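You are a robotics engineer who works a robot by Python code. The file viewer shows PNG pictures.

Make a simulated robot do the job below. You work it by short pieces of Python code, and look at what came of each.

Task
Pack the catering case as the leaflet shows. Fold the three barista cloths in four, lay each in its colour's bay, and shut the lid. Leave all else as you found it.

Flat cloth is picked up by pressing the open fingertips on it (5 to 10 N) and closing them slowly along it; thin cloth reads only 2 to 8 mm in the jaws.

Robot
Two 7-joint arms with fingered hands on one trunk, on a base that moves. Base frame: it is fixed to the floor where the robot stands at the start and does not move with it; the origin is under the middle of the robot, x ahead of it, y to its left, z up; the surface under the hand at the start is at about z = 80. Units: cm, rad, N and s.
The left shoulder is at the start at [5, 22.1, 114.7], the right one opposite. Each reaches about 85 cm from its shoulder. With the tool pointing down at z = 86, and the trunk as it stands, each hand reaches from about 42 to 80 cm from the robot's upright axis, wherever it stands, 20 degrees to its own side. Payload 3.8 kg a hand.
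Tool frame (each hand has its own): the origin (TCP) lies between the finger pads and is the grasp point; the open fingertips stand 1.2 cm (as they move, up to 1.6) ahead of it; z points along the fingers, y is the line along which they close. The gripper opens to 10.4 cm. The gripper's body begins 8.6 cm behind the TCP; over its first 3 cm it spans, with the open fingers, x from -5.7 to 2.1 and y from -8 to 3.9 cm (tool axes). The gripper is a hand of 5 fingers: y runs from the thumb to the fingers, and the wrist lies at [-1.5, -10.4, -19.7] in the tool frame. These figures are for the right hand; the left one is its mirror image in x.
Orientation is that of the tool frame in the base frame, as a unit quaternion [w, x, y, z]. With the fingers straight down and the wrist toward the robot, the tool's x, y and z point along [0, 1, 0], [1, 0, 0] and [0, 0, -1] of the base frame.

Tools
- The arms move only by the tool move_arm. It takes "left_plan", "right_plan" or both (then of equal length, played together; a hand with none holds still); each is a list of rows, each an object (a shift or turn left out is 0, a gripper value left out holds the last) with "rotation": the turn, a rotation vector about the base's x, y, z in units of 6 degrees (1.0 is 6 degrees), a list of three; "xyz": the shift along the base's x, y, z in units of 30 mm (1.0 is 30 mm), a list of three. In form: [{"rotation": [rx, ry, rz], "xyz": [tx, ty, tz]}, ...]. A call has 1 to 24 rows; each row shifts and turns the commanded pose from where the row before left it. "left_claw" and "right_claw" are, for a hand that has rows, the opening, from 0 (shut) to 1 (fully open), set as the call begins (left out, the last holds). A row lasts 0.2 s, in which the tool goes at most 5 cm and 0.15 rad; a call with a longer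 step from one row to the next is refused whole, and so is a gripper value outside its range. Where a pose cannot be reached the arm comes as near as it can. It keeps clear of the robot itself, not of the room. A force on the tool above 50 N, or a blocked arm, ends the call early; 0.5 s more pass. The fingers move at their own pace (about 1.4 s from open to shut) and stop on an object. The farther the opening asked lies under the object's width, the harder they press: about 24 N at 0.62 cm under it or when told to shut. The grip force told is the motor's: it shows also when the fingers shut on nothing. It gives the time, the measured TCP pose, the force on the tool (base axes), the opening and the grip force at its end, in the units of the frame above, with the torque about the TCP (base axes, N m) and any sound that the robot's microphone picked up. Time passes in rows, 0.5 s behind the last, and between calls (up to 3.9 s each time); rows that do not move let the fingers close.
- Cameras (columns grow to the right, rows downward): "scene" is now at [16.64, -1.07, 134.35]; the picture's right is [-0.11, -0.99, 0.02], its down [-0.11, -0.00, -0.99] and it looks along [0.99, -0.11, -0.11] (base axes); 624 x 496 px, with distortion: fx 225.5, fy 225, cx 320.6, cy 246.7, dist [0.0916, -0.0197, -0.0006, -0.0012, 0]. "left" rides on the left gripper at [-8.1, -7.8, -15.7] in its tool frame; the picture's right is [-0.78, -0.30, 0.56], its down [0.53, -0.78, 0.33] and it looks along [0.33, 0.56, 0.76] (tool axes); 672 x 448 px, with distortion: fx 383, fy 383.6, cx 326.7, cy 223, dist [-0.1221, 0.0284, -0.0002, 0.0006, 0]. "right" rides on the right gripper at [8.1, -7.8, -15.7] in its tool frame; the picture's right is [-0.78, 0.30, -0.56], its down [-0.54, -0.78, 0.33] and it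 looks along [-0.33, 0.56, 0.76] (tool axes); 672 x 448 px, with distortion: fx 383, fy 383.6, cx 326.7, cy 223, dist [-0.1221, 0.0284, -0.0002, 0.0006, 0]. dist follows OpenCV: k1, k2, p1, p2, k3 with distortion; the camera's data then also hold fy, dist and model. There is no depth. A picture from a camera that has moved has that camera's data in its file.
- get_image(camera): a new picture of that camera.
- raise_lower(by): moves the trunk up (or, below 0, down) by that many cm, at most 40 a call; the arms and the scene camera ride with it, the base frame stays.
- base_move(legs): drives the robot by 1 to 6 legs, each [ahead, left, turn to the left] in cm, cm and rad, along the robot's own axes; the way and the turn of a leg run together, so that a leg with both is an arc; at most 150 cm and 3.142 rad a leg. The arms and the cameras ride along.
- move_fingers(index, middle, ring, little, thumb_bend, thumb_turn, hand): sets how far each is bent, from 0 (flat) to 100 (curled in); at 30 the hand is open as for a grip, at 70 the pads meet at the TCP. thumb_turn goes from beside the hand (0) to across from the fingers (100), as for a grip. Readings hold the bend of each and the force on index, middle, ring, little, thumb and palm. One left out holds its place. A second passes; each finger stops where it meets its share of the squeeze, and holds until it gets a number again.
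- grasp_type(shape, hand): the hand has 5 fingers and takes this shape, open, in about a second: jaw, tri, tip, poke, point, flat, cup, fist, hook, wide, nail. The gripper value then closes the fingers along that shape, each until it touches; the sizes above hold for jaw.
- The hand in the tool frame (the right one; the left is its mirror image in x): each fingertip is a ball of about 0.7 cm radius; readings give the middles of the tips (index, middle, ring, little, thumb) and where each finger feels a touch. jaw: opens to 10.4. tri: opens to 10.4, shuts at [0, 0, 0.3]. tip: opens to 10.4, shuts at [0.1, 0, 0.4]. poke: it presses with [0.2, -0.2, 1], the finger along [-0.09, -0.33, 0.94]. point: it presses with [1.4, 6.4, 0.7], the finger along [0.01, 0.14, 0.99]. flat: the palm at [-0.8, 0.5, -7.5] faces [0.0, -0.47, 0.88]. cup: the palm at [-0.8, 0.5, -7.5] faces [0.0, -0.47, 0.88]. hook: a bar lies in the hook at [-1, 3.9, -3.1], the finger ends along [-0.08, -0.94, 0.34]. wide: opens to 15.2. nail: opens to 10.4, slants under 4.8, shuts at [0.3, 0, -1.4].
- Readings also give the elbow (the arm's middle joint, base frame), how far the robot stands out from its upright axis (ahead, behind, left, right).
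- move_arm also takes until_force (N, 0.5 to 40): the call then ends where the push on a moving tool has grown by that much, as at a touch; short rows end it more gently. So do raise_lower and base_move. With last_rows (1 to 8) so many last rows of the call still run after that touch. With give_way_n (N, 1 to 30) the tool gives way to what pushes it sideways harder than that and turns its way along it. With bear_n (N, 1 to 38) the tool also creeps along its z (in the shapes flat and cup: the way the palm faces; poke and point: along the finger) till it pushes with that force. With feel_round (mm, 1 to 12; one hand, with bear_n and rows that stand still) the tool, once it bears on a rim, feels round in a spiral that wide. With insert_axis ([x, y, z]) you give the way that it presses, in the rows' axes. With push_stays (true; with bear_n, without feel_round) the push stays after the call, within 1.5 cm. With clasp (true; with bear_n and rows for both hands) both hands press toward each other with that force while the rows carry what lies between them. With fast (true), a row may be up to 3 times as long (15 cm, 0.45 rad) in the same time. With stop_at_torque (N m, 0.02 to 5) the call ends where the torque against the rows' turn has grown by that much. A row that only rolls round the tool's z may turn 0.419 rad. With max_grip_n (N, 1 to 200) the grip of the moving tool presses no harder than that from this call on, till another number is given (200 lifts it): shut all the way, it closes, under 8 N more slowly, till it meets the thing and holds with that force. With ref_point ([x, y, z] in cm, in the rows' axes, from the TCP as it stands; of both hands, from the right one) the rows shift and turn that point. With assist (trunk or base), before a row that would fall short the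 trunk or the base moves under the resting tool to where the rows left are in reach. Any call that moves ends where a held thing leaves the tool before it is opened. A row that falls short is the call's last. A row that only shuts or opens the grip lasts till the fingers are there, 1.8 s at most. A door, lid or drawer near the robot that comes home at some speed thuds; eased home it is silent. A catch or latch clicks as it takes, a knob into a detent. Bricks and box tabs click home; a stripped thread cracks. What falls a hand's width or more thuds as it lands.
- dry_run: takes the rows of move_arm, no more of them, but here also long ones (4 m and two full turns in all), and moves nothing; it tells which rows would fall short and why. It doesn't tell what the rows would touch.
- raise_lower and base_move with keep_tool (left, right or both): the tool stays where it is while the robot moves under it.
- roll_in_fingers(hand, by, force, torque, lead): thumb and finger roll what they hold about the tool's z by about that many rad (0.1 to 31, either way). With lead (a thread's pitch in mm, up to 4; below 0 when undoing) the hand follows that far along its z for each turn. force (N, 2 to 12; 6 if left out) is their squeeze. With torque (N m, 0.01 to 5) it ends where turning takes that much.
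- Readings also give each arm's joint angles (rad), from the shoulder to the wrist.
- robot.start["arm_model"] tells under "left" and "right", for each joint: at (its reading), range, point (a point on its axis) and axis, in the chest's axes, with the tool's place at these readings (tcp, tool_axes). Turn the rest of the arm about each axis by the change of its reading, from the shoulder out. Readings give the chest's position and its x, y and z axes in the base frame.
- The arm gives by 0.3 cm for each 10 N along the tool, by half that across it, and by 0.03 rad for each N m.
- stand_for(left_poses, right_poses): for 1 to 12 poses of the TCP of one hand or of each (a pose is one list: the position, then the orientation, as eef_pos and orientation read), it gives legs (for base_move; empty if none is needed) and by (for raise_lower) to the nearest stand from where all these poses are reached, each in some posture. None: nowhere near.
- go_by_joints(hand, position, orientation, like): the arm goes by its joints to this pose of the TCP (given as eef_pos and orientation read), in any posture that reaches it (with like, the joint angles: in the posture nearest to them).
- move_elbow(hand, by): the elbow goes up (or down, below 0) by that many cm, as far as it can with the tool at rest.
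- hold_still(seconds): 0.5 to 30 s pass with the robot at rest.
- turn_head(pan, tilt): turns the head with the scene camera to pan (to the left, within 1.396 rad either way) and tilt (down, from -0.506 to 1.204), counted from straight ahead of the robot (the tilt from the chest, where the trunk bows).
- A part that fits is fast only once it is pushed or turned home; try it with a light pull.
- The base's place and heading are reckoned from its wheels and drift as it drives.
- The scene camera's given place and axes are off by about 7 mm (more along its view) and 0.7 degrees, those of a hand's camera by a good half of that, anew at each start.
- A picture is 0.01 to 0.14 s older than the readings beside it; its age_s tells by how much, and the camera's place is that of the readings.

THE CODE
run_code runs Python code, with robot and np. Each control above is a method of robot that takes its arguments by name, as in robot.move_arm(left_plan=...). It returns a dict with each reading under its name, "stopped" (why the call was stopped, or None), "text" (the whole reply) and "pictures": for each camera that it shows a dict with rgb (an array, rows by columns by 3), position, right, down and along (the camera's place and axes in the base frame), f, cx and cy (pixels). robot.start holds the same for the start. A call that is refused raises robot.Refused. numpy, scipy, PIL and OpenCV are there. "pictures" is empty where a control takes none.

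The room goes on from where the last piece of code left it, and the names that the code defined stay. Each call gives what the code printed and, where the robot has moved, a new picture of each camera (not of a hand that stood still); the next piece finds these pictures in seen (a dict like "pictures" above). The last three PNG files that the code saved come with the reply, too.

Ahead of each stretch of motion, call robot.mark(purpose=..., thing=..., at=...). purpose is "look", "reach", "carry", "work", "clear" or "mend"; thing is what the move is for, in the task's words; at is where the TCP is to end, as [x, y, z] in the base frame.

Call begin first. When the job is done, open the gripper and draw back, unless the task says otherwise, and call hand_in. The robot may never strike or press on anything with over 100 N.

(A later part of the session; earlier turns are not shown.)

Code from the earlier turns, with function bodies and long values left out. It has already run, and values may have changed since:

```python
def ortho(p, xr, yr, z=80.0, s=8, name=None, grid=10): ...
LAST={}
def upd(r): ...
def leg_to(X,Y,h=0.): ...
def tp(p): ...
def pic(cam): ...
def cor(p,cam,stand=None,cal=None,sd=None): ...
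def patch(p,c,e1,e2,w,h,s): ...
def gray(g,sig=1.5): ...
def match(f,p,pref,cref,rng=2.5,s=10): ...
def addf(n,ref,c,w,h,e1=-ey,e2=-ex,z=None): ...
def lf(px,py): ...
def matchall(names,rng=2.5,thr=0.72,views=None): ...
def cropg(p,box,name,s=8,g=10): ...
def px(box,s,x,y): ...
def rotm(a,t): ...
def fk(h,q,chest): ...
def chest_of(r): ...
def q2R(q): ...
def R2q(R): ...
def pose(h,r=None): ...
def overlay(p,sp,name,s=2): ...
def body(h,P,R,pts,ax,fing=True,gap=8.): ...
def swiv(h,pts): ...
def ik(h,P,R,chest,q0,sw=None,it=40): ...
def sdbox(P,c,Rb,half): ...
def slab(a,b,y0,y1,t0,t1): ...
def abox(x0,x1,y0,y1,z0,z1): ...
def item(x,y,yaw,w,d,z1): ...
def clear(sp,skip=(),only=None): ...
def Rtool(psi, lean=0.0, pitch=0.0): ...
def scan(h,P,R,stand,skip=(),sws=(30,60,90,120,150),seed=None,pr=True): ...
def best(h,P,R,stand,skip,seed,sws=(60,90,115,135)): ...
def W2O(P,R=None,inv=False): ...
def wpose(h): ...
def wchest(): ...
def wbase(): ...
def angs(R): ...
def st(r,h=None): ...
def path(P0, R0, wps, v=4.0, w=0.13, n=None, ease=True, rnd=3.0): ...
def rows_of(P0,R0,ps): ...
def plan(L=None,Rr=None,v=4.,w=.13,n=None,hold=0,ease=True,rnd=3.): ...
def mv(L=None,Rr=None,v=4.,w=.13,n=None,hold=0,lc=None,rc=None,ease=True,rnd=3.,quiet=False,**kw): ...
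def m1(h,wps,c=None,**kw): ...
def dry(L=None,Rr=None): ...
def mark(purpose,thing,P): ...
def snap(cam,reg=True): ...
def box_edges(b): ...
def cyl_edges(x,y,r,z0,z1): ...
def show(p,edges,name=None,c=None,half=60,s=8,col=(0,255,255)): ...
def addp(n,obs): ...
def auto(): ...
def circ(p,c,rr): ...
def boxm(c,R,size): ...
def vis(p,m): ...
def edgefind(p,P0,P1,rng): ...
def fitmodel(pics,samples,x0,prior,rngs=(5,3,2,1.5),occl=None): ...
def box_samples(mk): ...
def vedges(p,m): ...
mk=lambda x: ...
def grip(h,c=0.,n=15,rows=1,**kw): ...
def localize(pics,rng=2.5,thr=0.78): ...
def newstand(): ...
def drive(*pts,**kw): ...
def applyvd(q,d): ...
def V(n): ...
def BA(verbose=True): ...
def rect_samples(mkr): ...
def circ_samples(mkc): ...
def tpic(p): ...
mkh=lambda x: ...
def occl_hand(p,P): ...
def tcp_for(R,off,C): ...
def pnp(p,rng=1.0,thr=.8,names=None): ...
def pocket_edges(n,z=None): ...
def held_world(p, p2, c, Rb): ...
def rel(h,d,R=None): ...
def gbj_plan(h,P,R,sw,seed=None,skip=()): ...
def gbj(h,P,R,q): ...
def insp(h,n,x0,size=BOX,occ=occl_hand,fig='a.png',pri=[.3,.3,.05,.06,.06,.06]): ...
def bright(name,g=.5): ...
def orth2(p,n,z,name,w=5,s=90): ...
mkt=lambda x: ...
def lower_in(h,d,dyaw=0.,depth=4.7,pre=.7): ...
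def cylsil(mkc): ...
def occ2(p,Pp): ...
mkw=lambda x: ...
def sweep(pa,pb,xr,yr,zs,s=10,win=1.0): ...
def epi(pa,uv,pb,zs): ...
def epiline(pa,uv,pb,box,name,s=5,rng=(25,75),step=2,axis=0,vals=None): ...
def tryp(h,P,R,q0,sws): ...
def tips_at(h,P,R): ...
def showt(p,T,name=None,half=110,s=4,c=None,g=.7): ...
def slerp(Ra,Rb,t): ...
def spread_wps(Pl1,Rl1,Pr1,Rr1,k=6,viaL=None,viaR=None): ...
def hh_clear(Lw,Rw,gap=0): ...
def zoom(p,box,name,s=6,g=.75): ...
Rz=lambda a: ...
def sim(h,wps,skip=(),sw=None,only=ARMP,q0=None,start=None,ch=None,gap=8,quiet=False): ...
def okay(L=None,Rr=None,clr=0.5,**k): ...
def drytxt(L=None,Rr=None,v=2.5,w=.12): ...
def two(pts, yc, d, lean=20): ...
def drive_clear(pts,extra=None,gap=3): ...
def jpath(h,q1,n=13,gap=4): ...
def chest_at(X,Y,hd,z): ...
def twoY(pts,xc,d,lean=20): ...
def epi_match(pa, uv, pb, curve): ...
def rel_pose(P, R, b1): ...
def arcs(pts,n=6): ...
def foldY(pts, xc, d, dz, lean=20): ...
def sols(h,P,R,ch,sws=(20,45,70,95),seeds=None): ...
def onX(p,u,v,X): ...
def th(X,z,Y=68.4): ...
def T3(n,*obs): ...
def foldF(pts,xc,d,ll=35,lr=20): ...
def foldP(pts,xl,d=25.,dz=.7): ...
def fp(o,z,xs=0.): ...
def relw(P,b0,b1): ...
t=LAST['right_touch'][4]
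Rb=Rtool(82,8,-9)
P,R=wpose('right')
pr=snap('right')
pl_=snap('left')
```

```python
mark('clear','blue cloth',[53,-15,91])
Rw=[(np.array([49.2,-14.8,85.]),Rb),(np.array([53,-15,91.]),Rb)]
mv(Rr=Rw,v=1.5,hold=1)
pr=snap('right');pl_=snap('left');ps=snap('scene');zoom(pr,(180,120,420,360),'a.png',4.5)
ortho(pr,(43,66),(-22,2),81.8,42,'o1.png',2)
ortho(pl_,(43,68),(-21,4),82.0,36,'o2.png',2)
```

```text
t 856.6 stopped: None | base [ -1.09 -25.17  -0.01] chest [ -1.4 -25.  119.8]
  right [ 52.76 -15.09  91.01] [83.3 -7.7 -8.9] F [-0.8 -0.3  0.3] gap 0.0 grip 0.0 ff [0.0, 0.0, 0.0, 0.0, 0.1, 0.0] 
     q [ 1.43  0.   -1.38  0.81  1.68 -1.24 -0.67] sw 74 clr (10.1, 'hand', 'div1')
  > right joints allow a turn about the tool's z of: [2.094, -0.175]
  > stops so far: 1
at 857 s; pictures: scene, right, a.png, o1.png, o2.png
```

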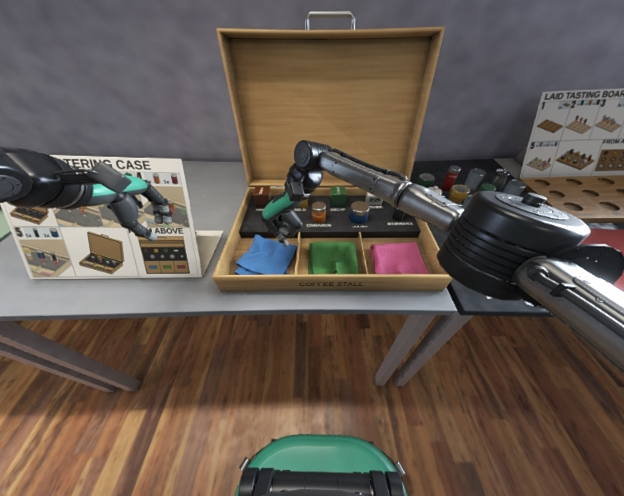

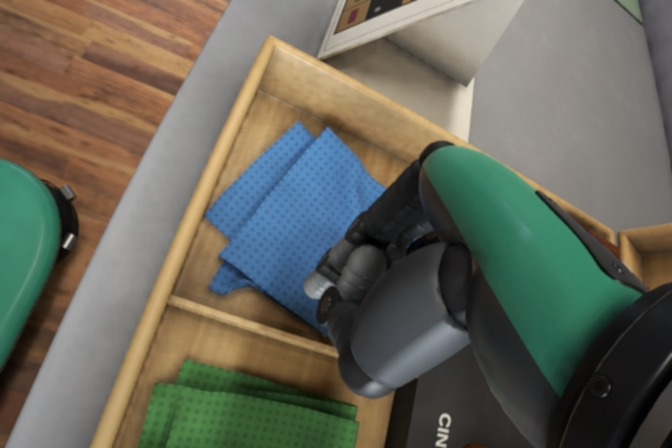

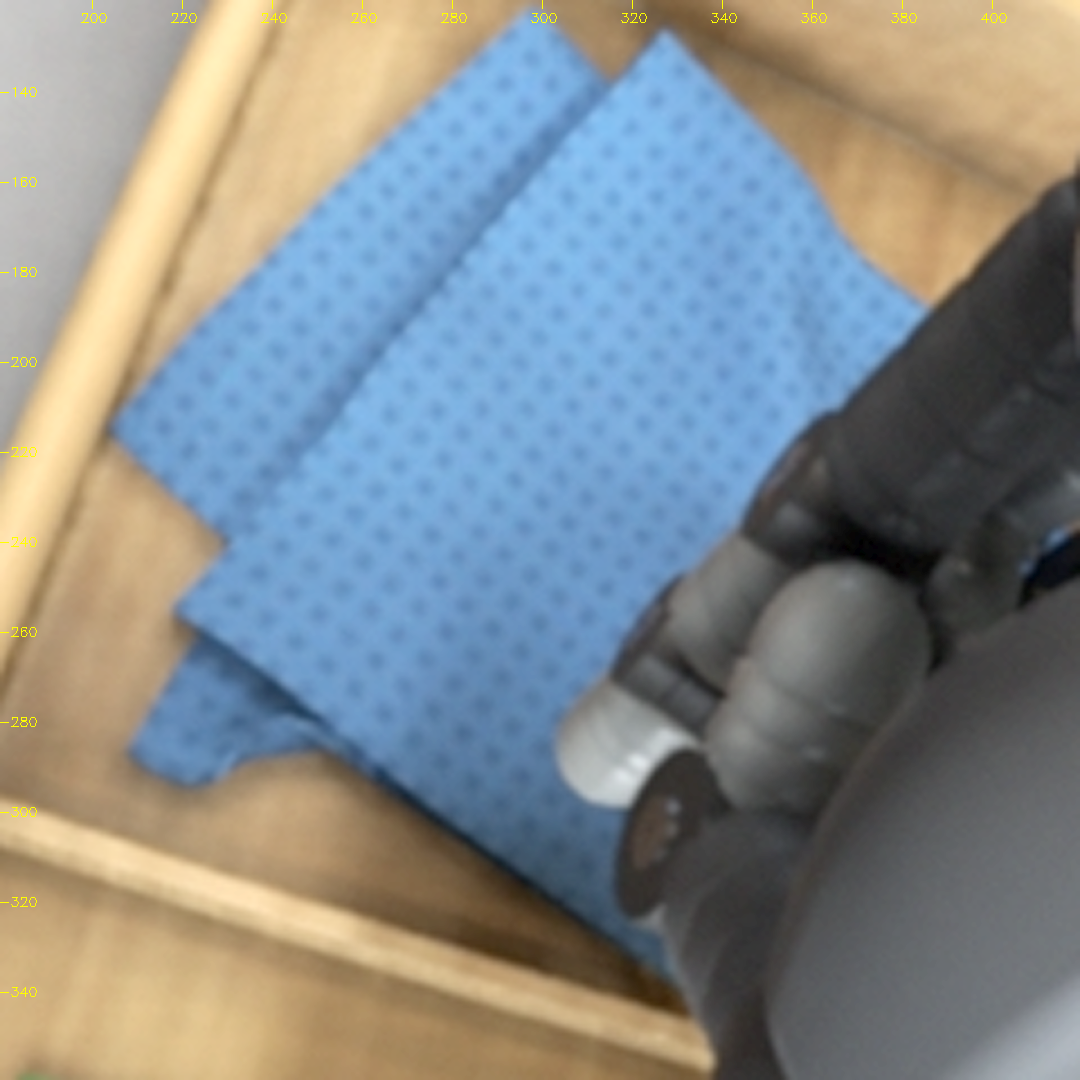

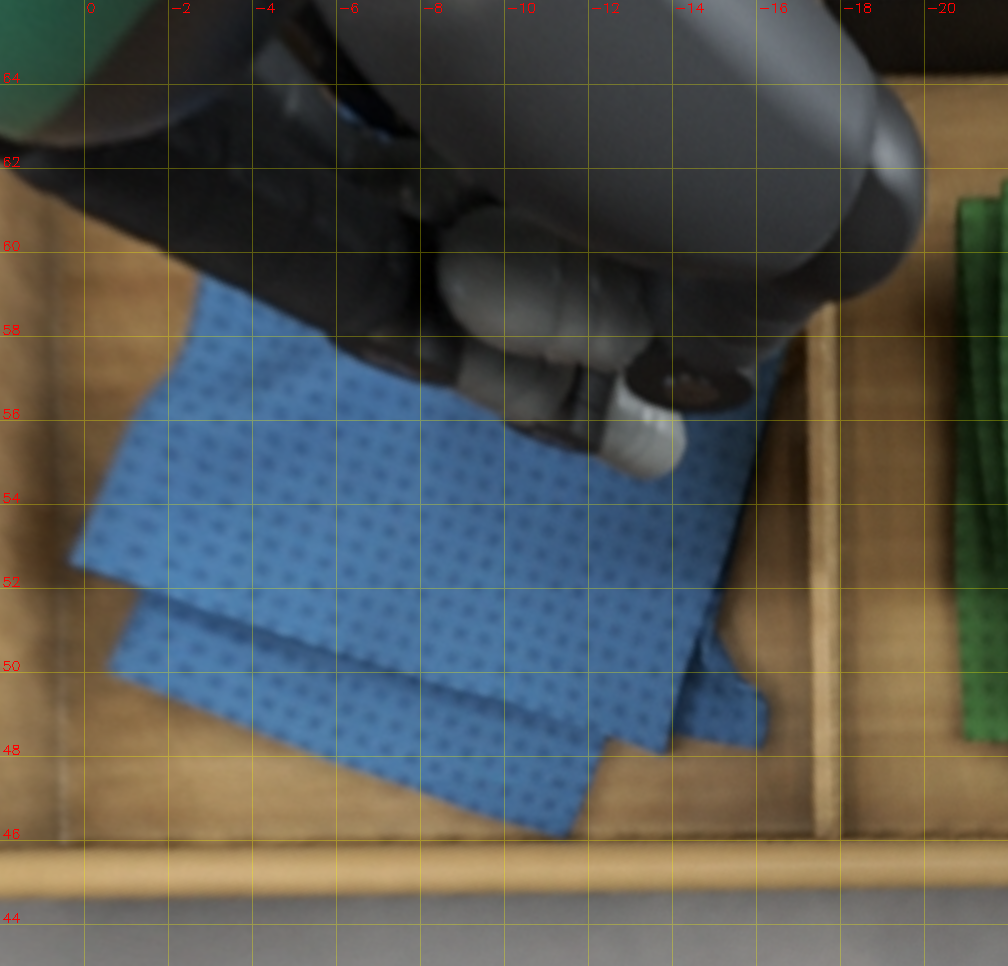

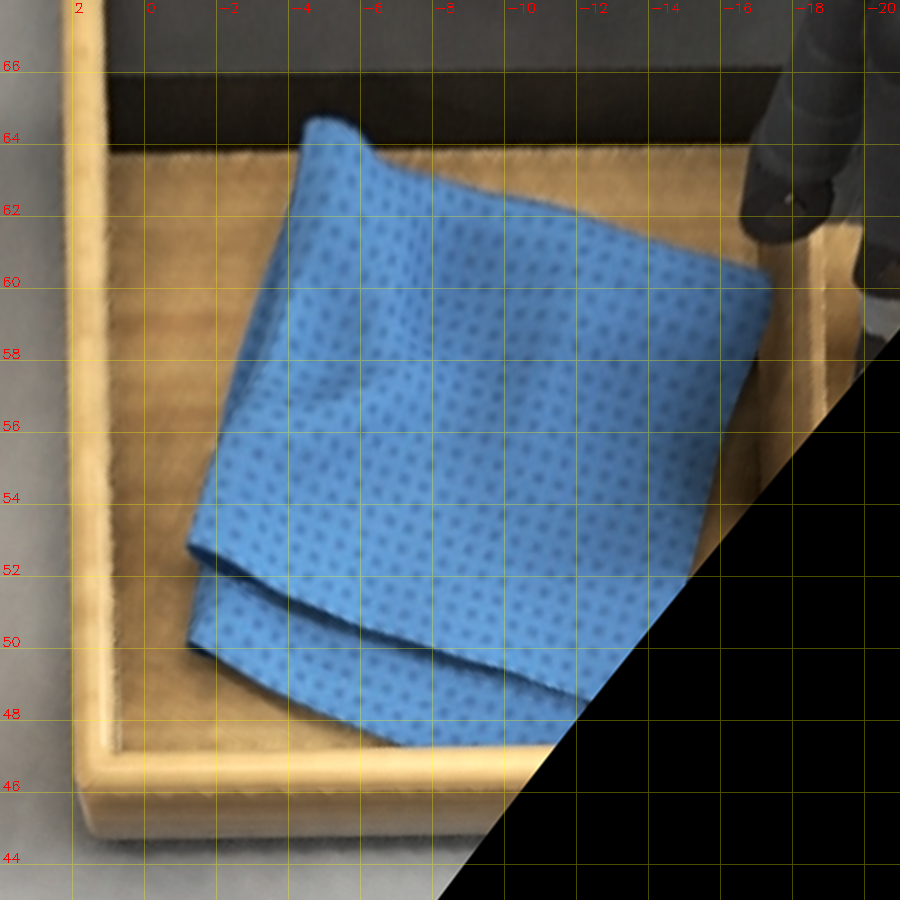

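```python
Pr_,Rr0=wpose('right')
for psi in (-75,-60,-45,-30):
  for Pl_ in ([57,-6,83.3],[57.5,-4.5,83.3]):
    print(psi,Pl_,end=' ')
    hh_clear([(np.array(Pl_,float),Rtool(psi,0,0))],[(np.array([49.5,-14.5,82.3]),Rb)])
sim('left',[(np.array([52,-1,95.]),Rtool(-45,0,0)),(np.array([57,-6,88.]),Rtool(-60,0,0)),(np.array([57,-6,83.3]),Rtool(-60,0,0))])
```

```text
-75 [57, -6, 83.3] hand-hand (np.float64(1.0), 'hand', 'hand', 16) dist 11.4 24.8
-75 [57.5, -4.5, 83.3] hand-hand (np.float64(2.3), 'hand', 'hand', 16) dist 12.8 24.9
-60 [57, -6, 83.3] hand-hand (np.float64(1.6), 'hand', 'hand', 13) dist 11.4 24.6
-60 [57.5, -4.5, 83.3] hand-hand (np.float64(2.9), 'hand', 'hand', 13) dist 12.8 24.6
-45 [57, -6, 83.3] hand-hand (np.float64(2.1), 'hand', 'hand', 12) dist 11.4 24.5
-45 [57.5, -4.5, 83.3] hand-hand (np.float64(3.4), 'hand', 'hand', 12) dist 12.8 24.5
-30 [57, -6, 83.3] hand-hand (np.float64(2.3), 'hand', 'hand', 12) dist 11.4 24.5
-30 [57.5, -4.5, 83.3] hand-hand (np.float64(3.8), 'hand', 'hand', 12) dist 12.8 24.5
sim left worst (4.2, 'hand', 'cL', array([57. , -6. , 83.3])) err 0.0 margin 0.38 min|q6| 0.66 q [ 1.56  0.77 -1.91  1.26  2.16 -0.66 -0.9 ] sw 106
at 857 s; pictures: none, as the robot has not moved
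```

```python
Rl=Rtool(-48,0,0)
Lw=[(np.array([51,2,96.]),Rtool(-25,0,2)),(np.array([57,-5.2,89.]),Rl),(np.array([57,-5.6,85.]),Rl)]
Rw=[(np.array([52.2,-15.4,90.]),Rb),(np.array([51.5,-15.8,88.]),Rb),(np.array([51.2,-16,87.]),Rb)]
hh_clear(Lw,Rw)
if okay(Lw,Rw):
    mark('reach','blue cloth',[57,-5.6,83.2])
    mv(L=Lw,Rr=Rw,v=2.5,lc=.34,quiet=True)
    print(LAST['stopped'])
    mv(L=[(np.array([57,-5.6,82.4]),Rl)],n=12,ease=False,until_force=3)
```

```text
hand-hand (np.float64(2.0), 'hand', 'hand', 12) dist 12.0 24.6
sim left worst (5.2, 'hand', 'cL', array([57. , -5.6, 85. ])) err 0.0 margin 0.39 min|q6| 0.54 q [ 1.65  0.83 -1.99  1.41  1.95 -0.54 -0.49] sw 108
sim right worst (6.1, 'hand', 'div1', array([ 51.2, -16. ,  87. ])) err 0.0 margin 0.43 min|q6| 1.18 q [ 1.36  0.07 -1.41  0.92  1.65 -1.18 -0.65] sw 75
None
t 862.6 stopped: stopped in row 12 (left hand): the force on the tool changed by as much as was asked; the commanded pose now lies on the row's line, as far along as the tool got | base [ -1.08 -25.17  -0.01] chest [ -1.5 -25.  120.1]
  left [57.03 -5.69 82.74] [-48.1  -0.    0. ] F [0.4 1.  1.9] gap 3.58 grip 0.0 ff [0.1, 0.0, 0.1, 0.1, 0.0, 0.0] 
     q [ 1.57  0.8  -1.95  1.36  1.95 -0.52 -0.53] sw 107 clr (3.6, 'hand', 'cL')
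  > left joints allow a turn about the tool's z of: [1.047, 0.0]
  > stops so far: 1
  > stopped in row 12 (left hand): the force on the tool changed by as much as was asked; the commanded pose now lies on the row's line, as far along as the tool got
at 863 s; pictures: scene, right, left
```

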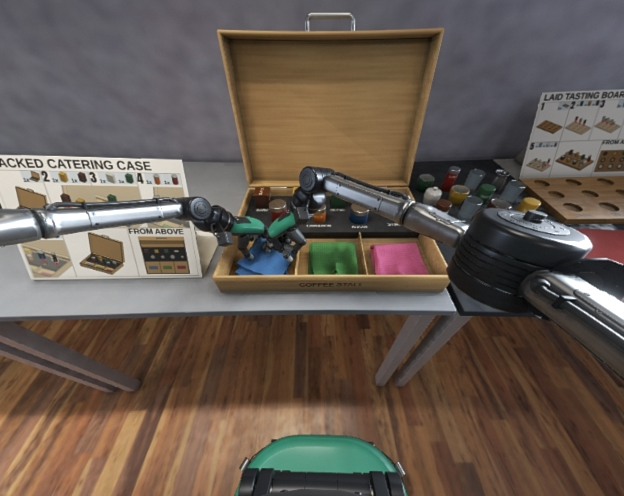

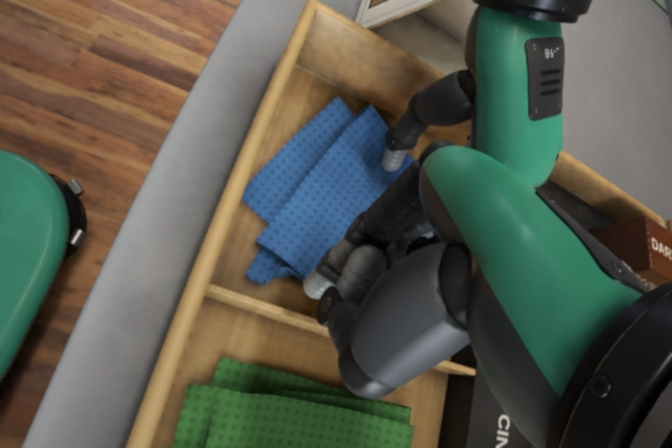

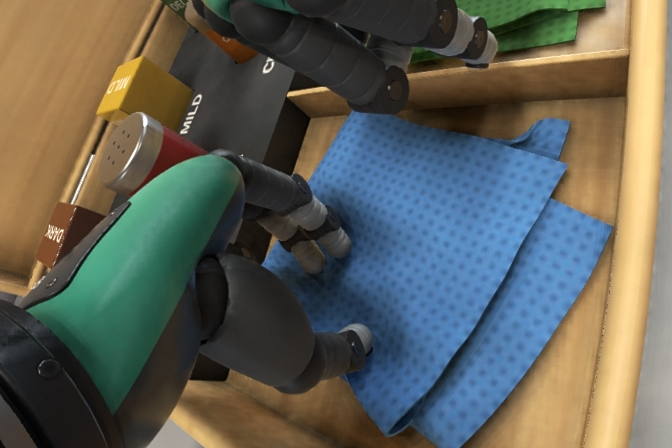

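```python
mark('work','blue cloth',[56.5,-4.2,82.6])
Lw=[(np.array([57.0,-5.6,82.55]),Rl),(np.array([56.5,-4.15,82.55]),Rtool(-32,0,0))]
mv(L=Lw,v=.4,w=.05,rnd=.05,ease=False,hold=1,until_force=8)
pl_=snap('left');pr=snap('right')
ortho(pl_,(43,68),(-21,4),81.8,36,'o2.png',2)
ortho(pr,(43,58),(-22,2),81.5,45,'o1.png',1)
```

```text
t 864.7 stopped: None | base [ -1.09 -25.17  -0.01] chest [ -1.4 -25.1 119.6]
  left [56.51 -4.23 82.55] [-32.1   0.2   0.4] F [ 0.4 -1.1  3.9] gap 3.7 grip 0.1 ff [0.0, 0.1, 0.0, 0.0, 0.0, 0.0] 
     q [ 1.72  0.84 -2.15  1.51  1.53 -0.39  0.17] sw 114 clr (2.3, 'hand', 'cL')
  > left joints allow a turn about the tool's z of: [0.0, 0.0]
  > stops so far: 1
at 865 s; pictures: scene, left, o2.png, o1.png
```

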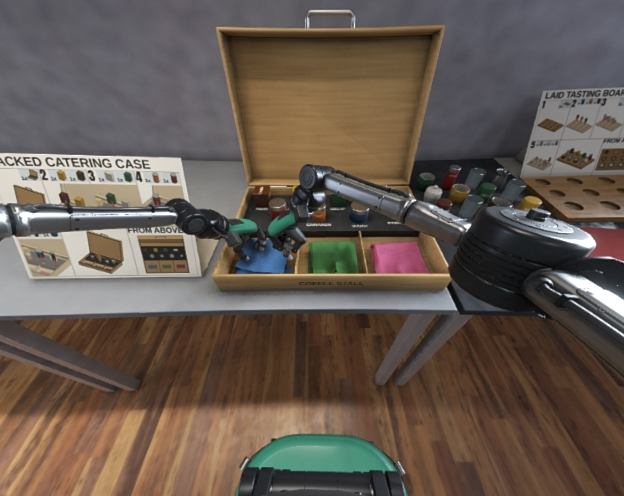

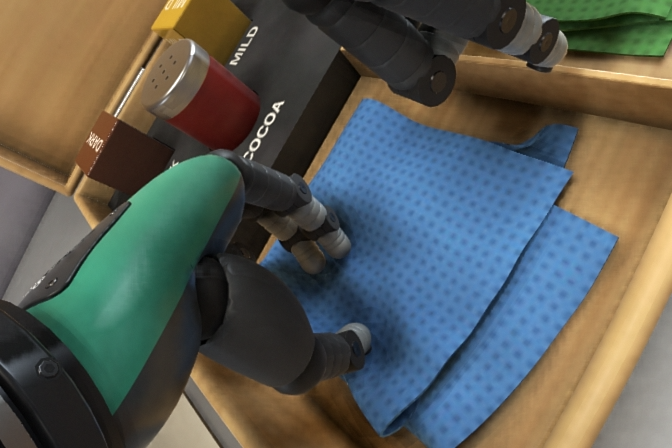

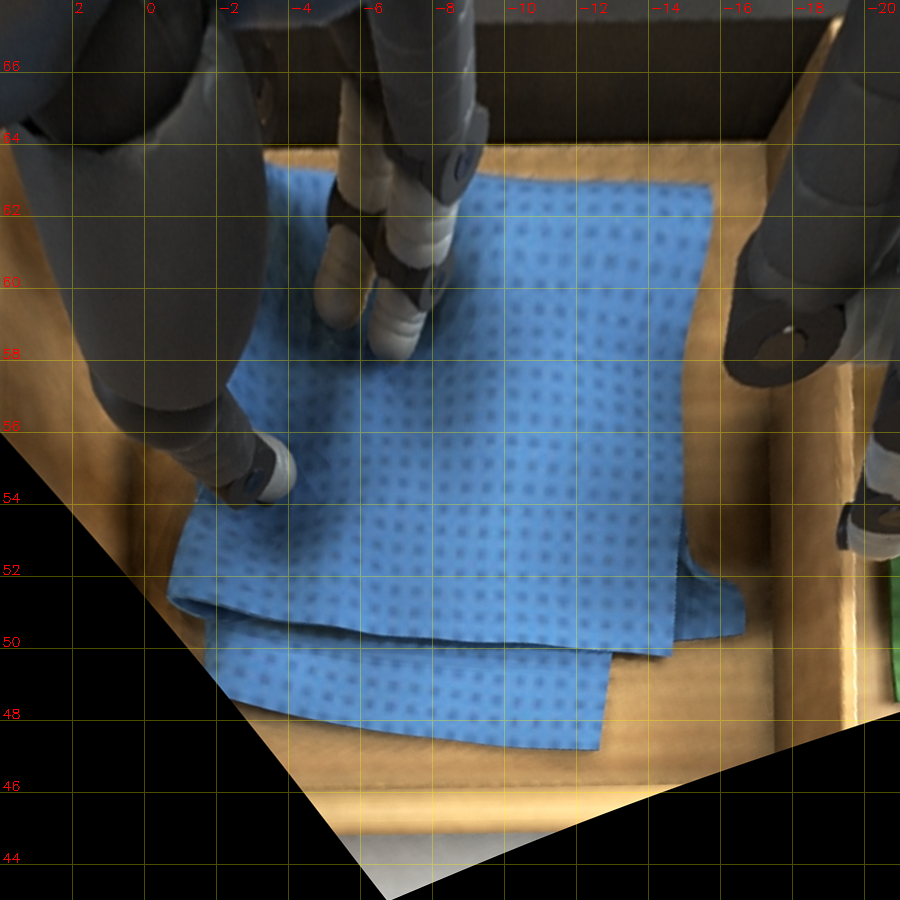

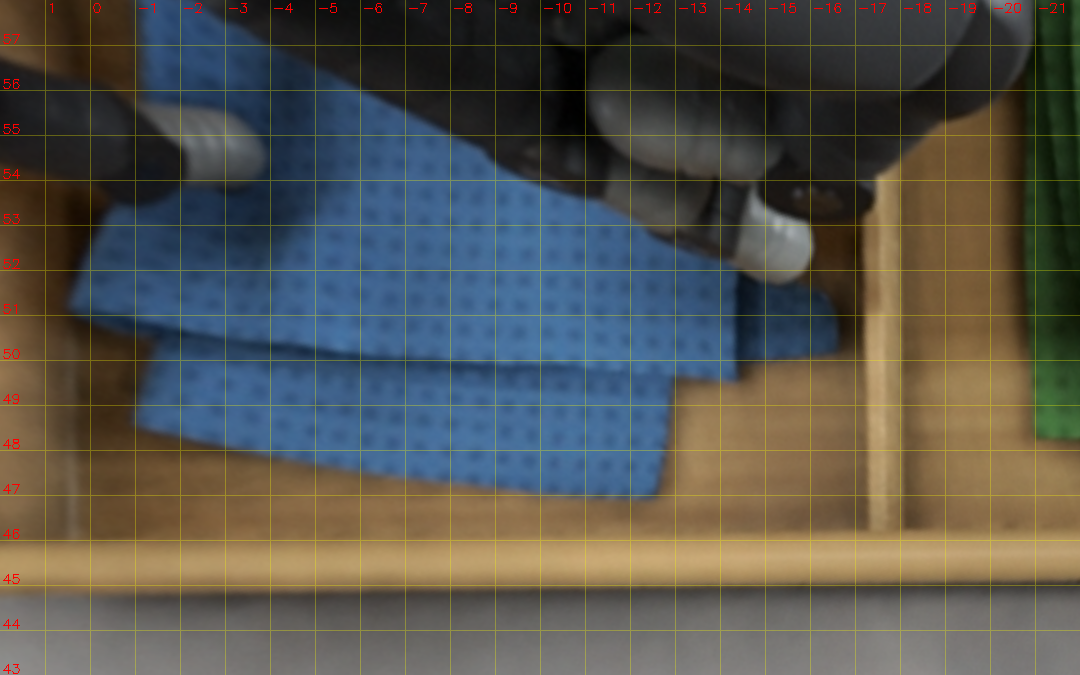

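```python
Rw=[(np.array([51.35,-15.4,83.0]),Rb)]
hh_clear([wpose('left')],Rw)
mv(Rr=Rw,v=1.2,quiet=True,until_force=3)
print(wpose('right')[0],LAST['stopped'],LAST['right_force'])
mv(Rr=[(np.array([51.35,-15.4,81.6]),Rb)],n=10,ease=False,until_force=2.5)
pl_=snap('left');zoom(pl_,(440,60,660,280),'a.png',5)
```

```text
hand-hand (np.float64(2.9), 'hand', 'hand', 1) dist 12.3 12.7
[ 51.43 -15.57  83.07] None [0.5, -0.5, -1.3]
t 868.9 stopped: stopped in row 7 (right hand): the force on the tool changed by as much as was asked; the commanded pose now lies on the row's line, as far along as the tool got | base [ -1.08 -25.17  -0.01] chest [ -1.5 -24.9 119.8]
  right [ 51.32 -15.41  82.33] [83.5 -7.9 -8.7] F [-1.4 -0.9  3.1] gap 0.0 grip 0.0 ff [0.0, 0.0, 0.0, 0.0, 0.0, 0.1] 
     q [ 1.3  -0.01 -1.44  0.77  1.66 -1.11 -0.76] sw 75 clr (2.8, 'hand', 'div1')
  > right joints allow a turn about the tool's z of: [2.094, -0.175]
  > stops so far: 1
  > stopped in row 7 (right hand): the force on the tool changed by as much as was asked; the commanded pose now lies on the row's line, as far along as the tool got
at 869 s; pictures: scene, right, left, a.png
```

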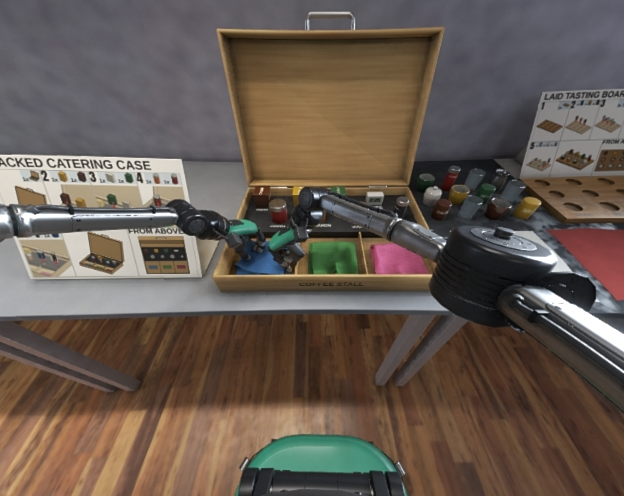

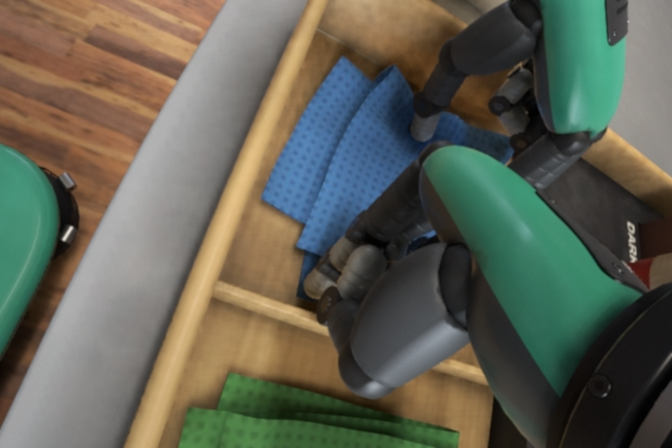

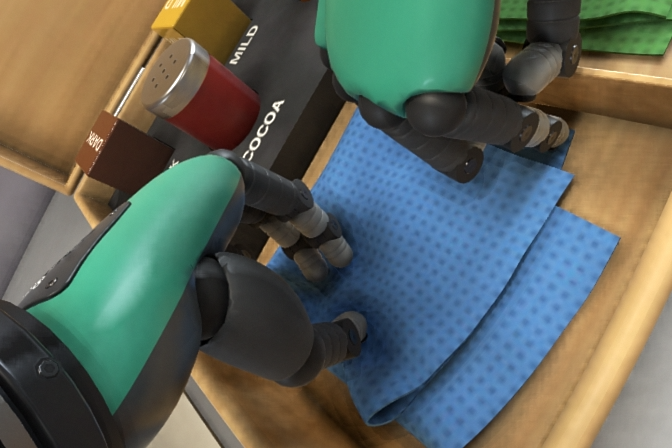

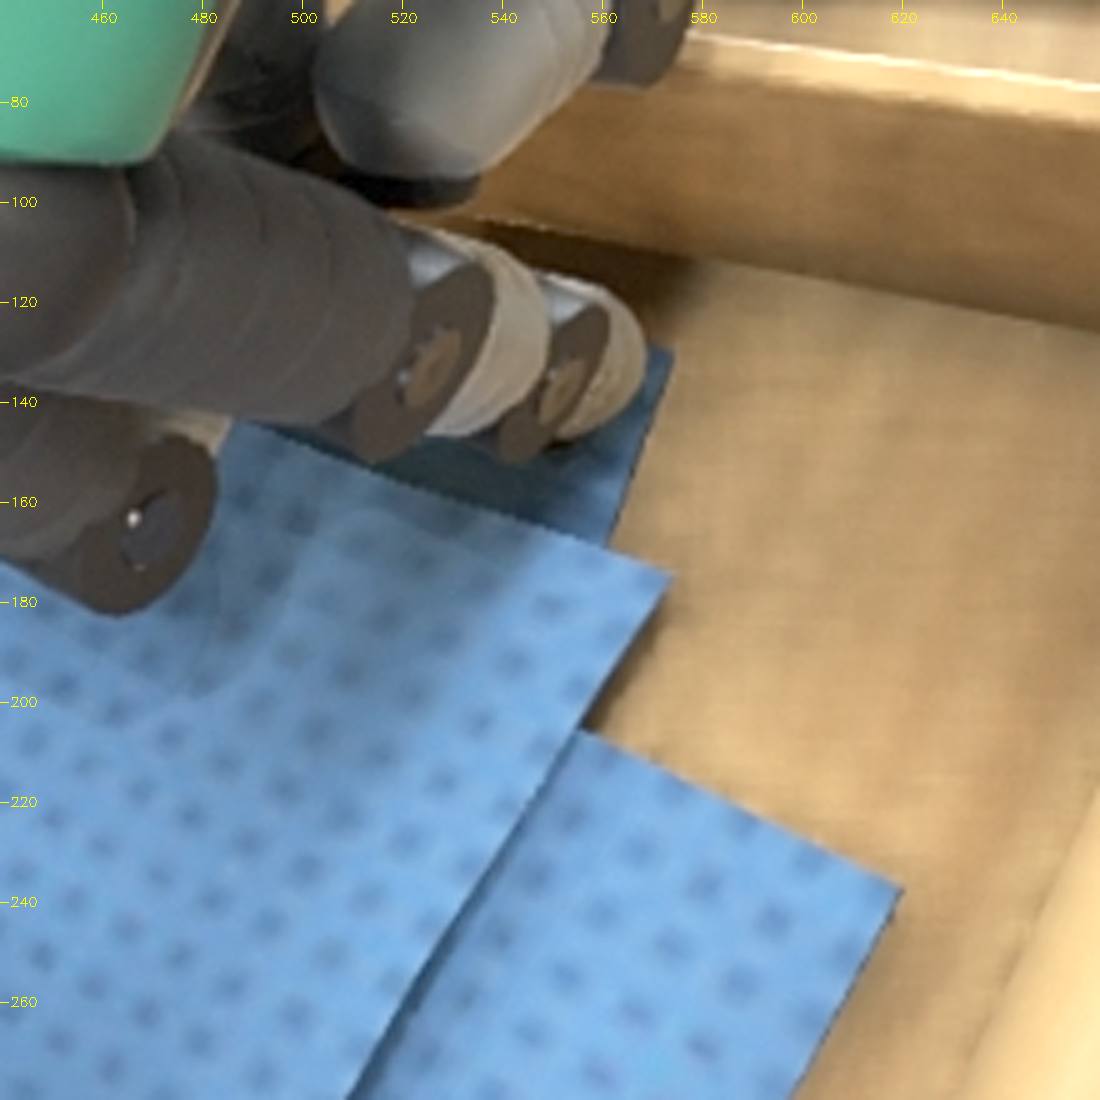

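```python
print(LAST['left_force'],wpose('left')[0],LAST['left_finger_gap'])
P,R=wpose('right')
mark('work','blue cloth',[48.7,-14.3,82.2])
Rw=[(np.array([49.3,-15.2,82.15]),Rb),(np.array([48.7,-14.4,82.15]),Rb)]
mv(Rr=Rw,v=.45,rnd=.4,ease=False,hold=1,until_force=7)
print(LAST['left_force'])
pl_=snap('left');zoom(pl_,(440,60,660,280),'a.png',5)
ortho(pl_,(43,68),(-21,4),81.8,36,'o2.png',2)
```

```text
[0.4, 0.7, 1.3] [56.46 -4.2  82.62] 2.7
t 870.7 stopped: None | base [ -1.08 -25.17  -0.01] chest [ -1.5 -25.  119.8]
  right [ 48.91 -14.62  82.32] [83.5 -7.8 -8.6] F [ 2. -1.  7.] gap 0.0 grip 0.0 ff [0.1, 0.0, 0.0, 0.0, 0.0, 0.0] 
     q [ 1.28  0.06 -1.46  0.95  1.62 -1.08 -0.63] sw 75 clr (2.1, 'hand', 'cF')
  > right joints allow a turn about the tool's z of: [2.094, -0.349]
  > stops so far: 1
[-0.3, -0.3, 1.8]
at 871 s; pictures: scene, right, a.png, o2.png
```

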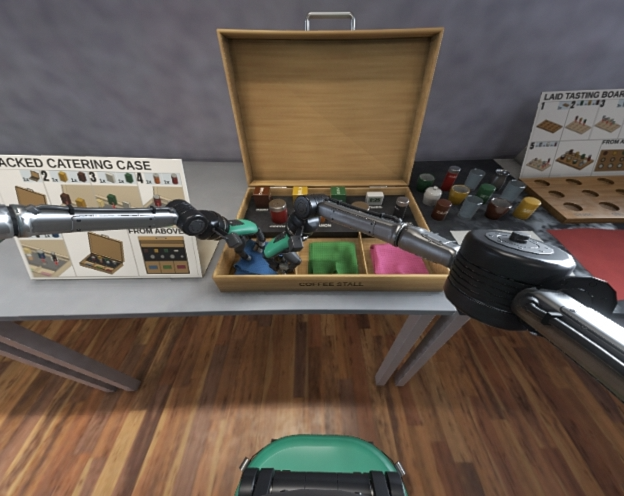

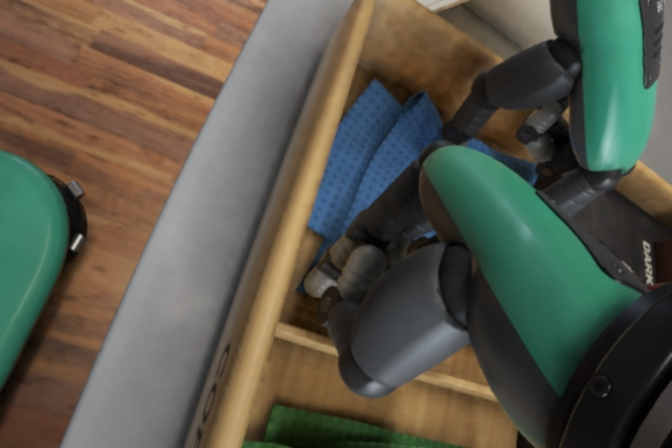

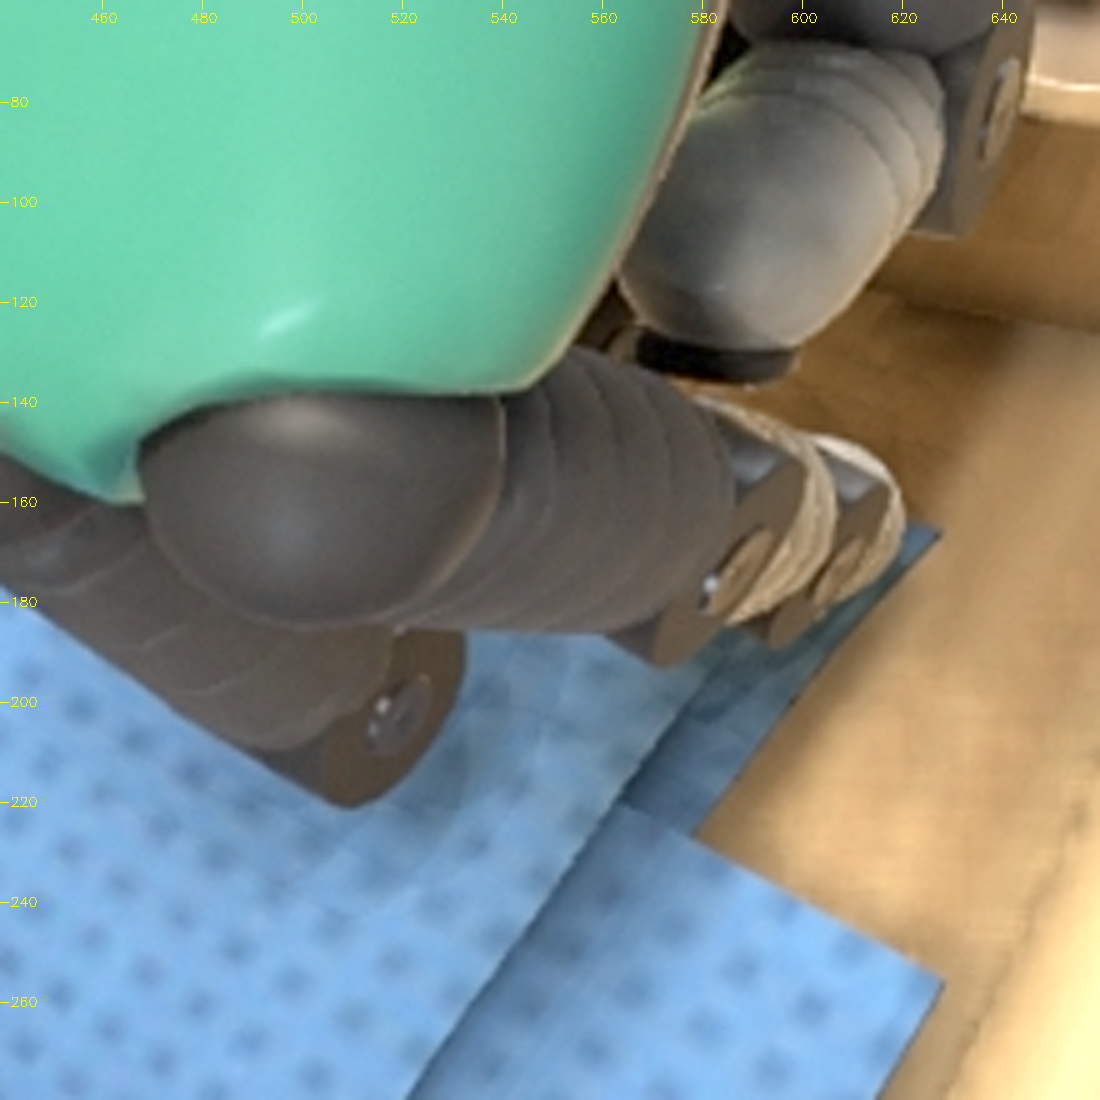

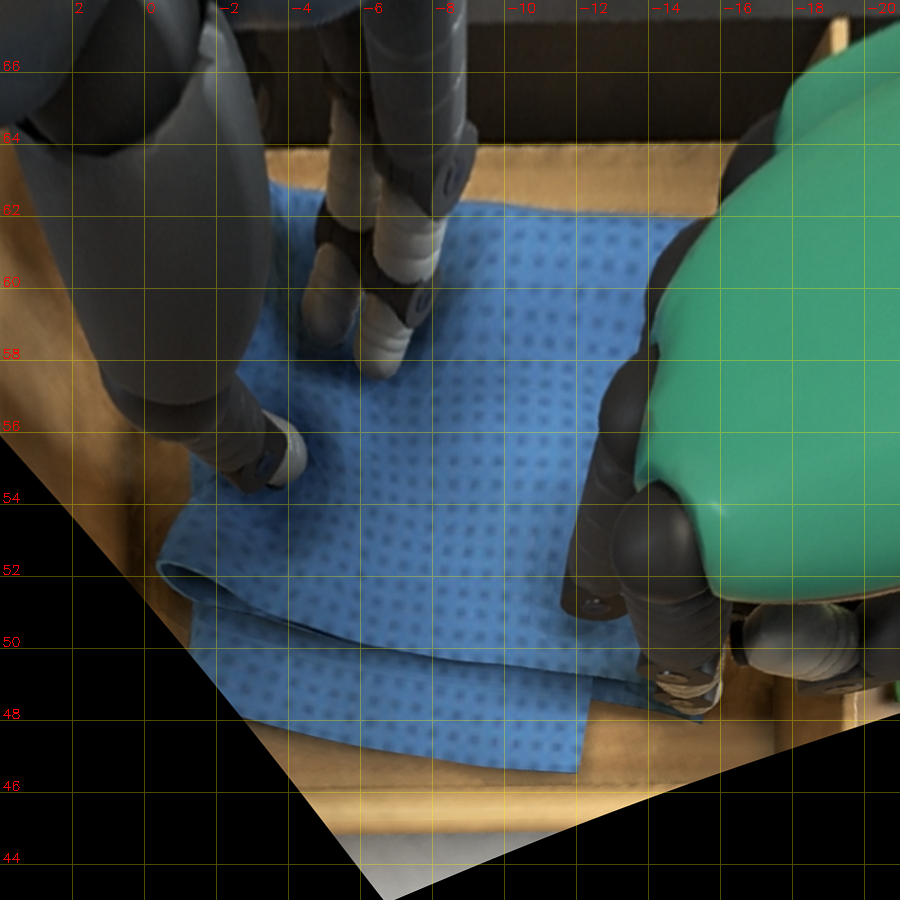

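```python
mark('clear','blue cloth',[52,-19,93])
P,R=wpose('right');Pl_,Rl=wpose('left')
Rw=[(P+[0.1,0,2.5],Rb),(P+[1,-1.5,6],Rb),(np.array([52,-19,93.]),Rb)]
Lw=[(Pl_+[0,0,.05],Rl),(Pl_+[0,0,3.5],Rl),(Pl_+[-1,1,11],Rl)]
hh_clear(Lw,Rw)
if okay(Lw,Rw,clr=0.2): mv(L=Lw,Rr=Rw,v=1.5,hold=1)
pl_=snap('left');pr=snap('right');ps=snap('scene')
ortho(pl_,(43,68),(-21,4),81.8,36,'o2.png',2)
ortho(pr,(43,66),(-22,2),81.8,42,'o1.png',2)
```

```text
hand-hand (np.float64(3.7), 'hand', 'hand', 0) dist 12.9 16.2
sim left worst (3.6, 'hand', 'cL', array([56.5, -4.2, 84.5])) err 0.0 margin 0.42 min|q6| 0.42 q [ 1.94  0.98 -2.1   1.68  1.61 -0.61  0.13] sw 108
sim right worst (3.1, 'hand', 'cF', array([ 49. , -14.7,  84.1])) err 0.0 margin 0.48 min|q6| 1.1 q [ 1.45  0.17 -1.38  1.03  1.7  -1.27 -0.62] sw 76
t 873.3 stopped: None | base [ -1.09 -25.17  -0.01] chest [ -1.4 -24.9 119.9]
  left [55.66 -3.36 93.67] [-32.    0.    0.3] F [-0.3 -0.8  0.5] gap 3.52 grip 0.2 ff [0.0, 0.0, 0.1, 0.1, 0.0, 0.1] 
     q [ 1.92  0.99 -2.08  1.68  1.6  -0.62  0.13] sw 107 clr (7.3, 'hand', 'leaflet')
  right [ 51.7  -18.89  92.61] [83.  -8.2 -9.3] F [-0.2  0.9  0.7] gap 0.0 grip 0.1 ff [0.0, 0.0, 0.0, 0.0, 0.0, 0.0] 
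     q [ 1.44  0.18 -1.38  1.04  1.69 -1.26 -0.6 ] sw 76 clr (11.0, 'hand', 'div1')
  > left joints allow a turn about the tool's z of: [1.745, -3.142]
  > right joints allow a turn about the tool's z of: [2.443, -0.524]
  > stops so far: 1
at 873 s; pictures: scene, right, left, o2.png, o1.png
```

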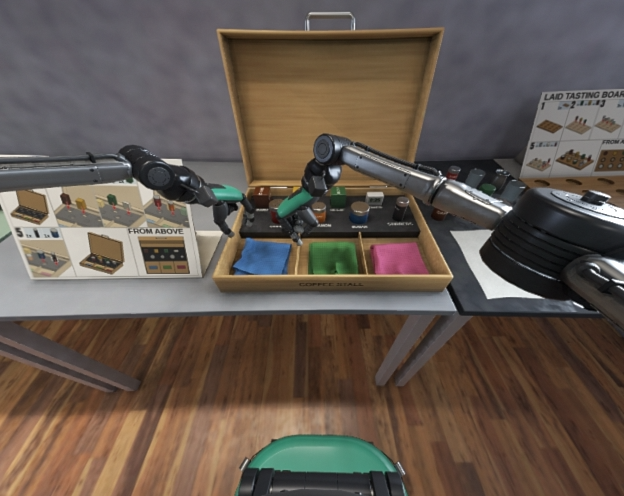

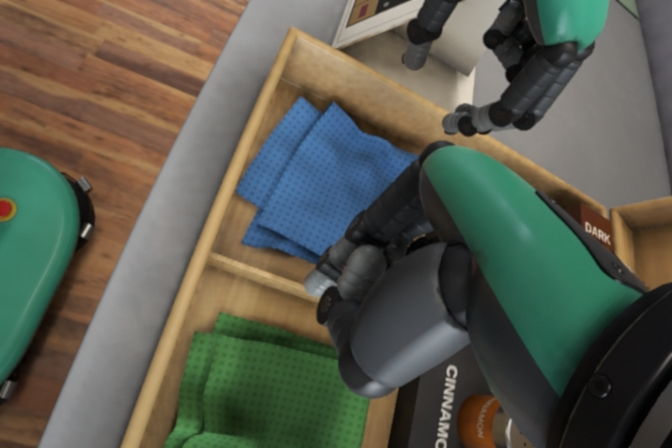

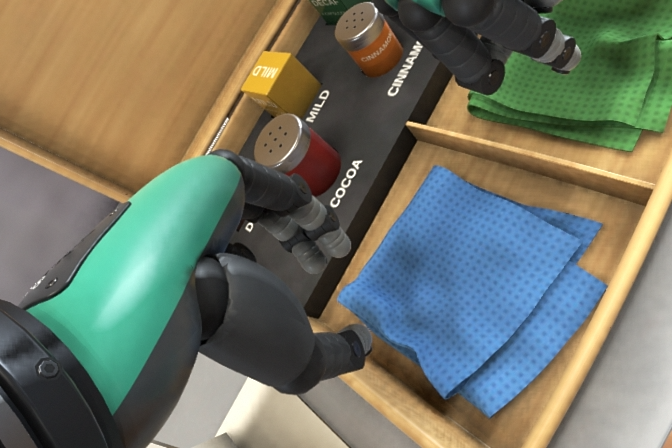

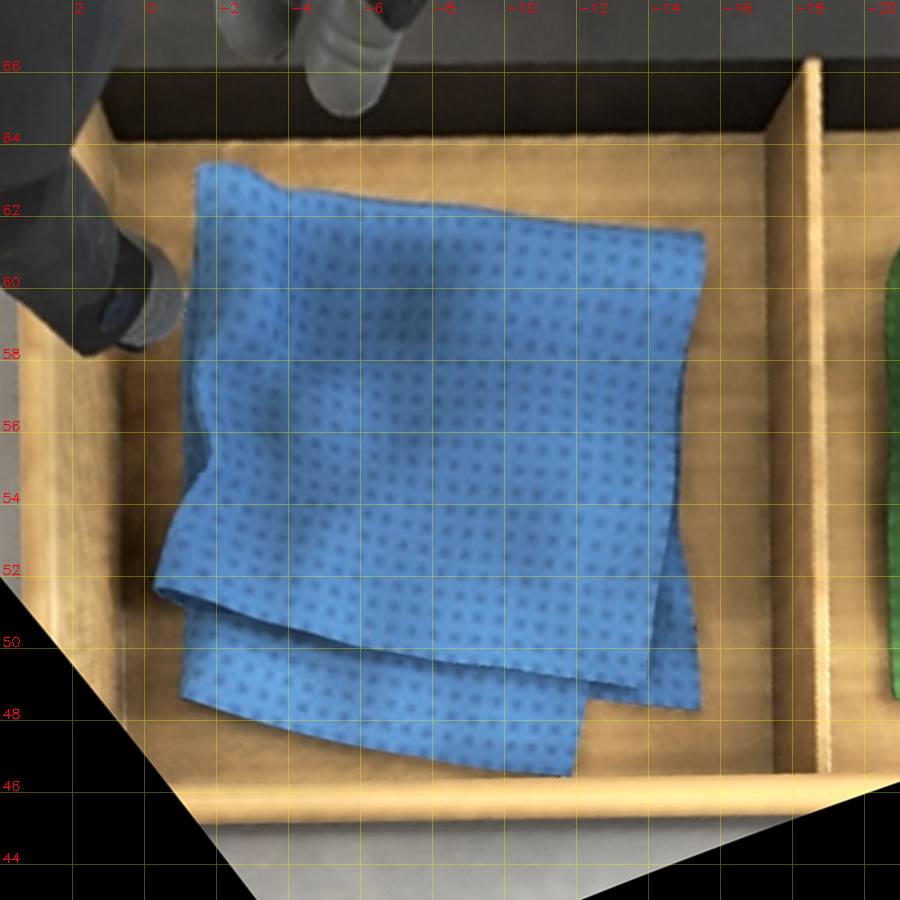

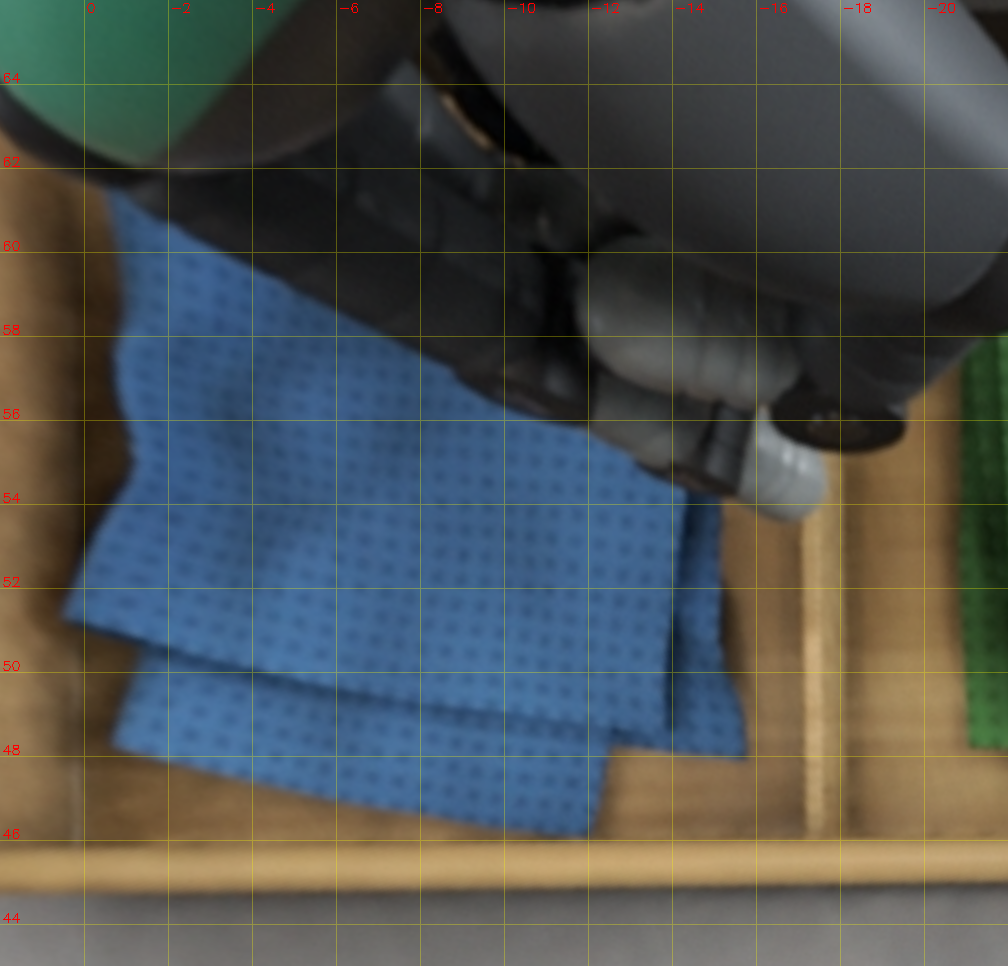

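```python
print(ps['name'])
names=[]
for k in range(318,410):
    try:
        p=V('S%d'%k);names.append((k,np.round(p['position'],1)))
    except Exception as e: pass
print(names)
pA=V('S%d'%names[0][0]);pB=[V('S%d'%k) for k,pos in names if -66<pos[1]<-55][-1];pC=V(ps['name'])
print(pA['name'],pB['name'],pC['name'])
zoom(pA,(195,0,360,60),'a.png',8);zoom(pB,(160,0,380,50),'b.png',6);zoom(pC,(205,0,455,50),'c.png',5.5)
```

```text
S399
[(320, array([  22.7, -102.2,  131.7])), (323, array([  22.7, -102.2,  131.7])), (326, array([  22.7, -102.2,  131.8])), (329, array([  22.7, -102.2,  131.8])), (332, array([  22.7, -102.2,  131.7])), (335, array([  22.7, -102.2,  131.7])), (340, array([  22.7, -102.2,  131.7])), (343, array([  22.7, -102.2,  131.7])), (346, array([ 11.9, -60.7, 131.7])), (349, array([ 12. , -60.7, 131.6])), (352, array([ 11.9, -60.7, 131.7])), (355, array([ 11.9, -60.7, 131.7])), (358, array([ 11.9, -60.7, 131.7])), (361, array([ 11.9, -60.7, 131.7])), (364, array([ 11.9, -60.7, 131.9])), (367, array([ 11.9, -60.7, 131.9])), (370, array([ 12. , -60.7, 131.4])), (378, array([ 12.7, -25.3, 131.7])), (381, array([ 12.7, -25.3, 131.7])), (385, array([ 12.7, -25.3, 131.7])), (392, array([ 12.7, -25.3, 131.7])), (399, array([ 12.7, -25.3, 131.8]))]
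S320 S370 S399
at 873 s; pictures: a.png, b.png, c.png
```

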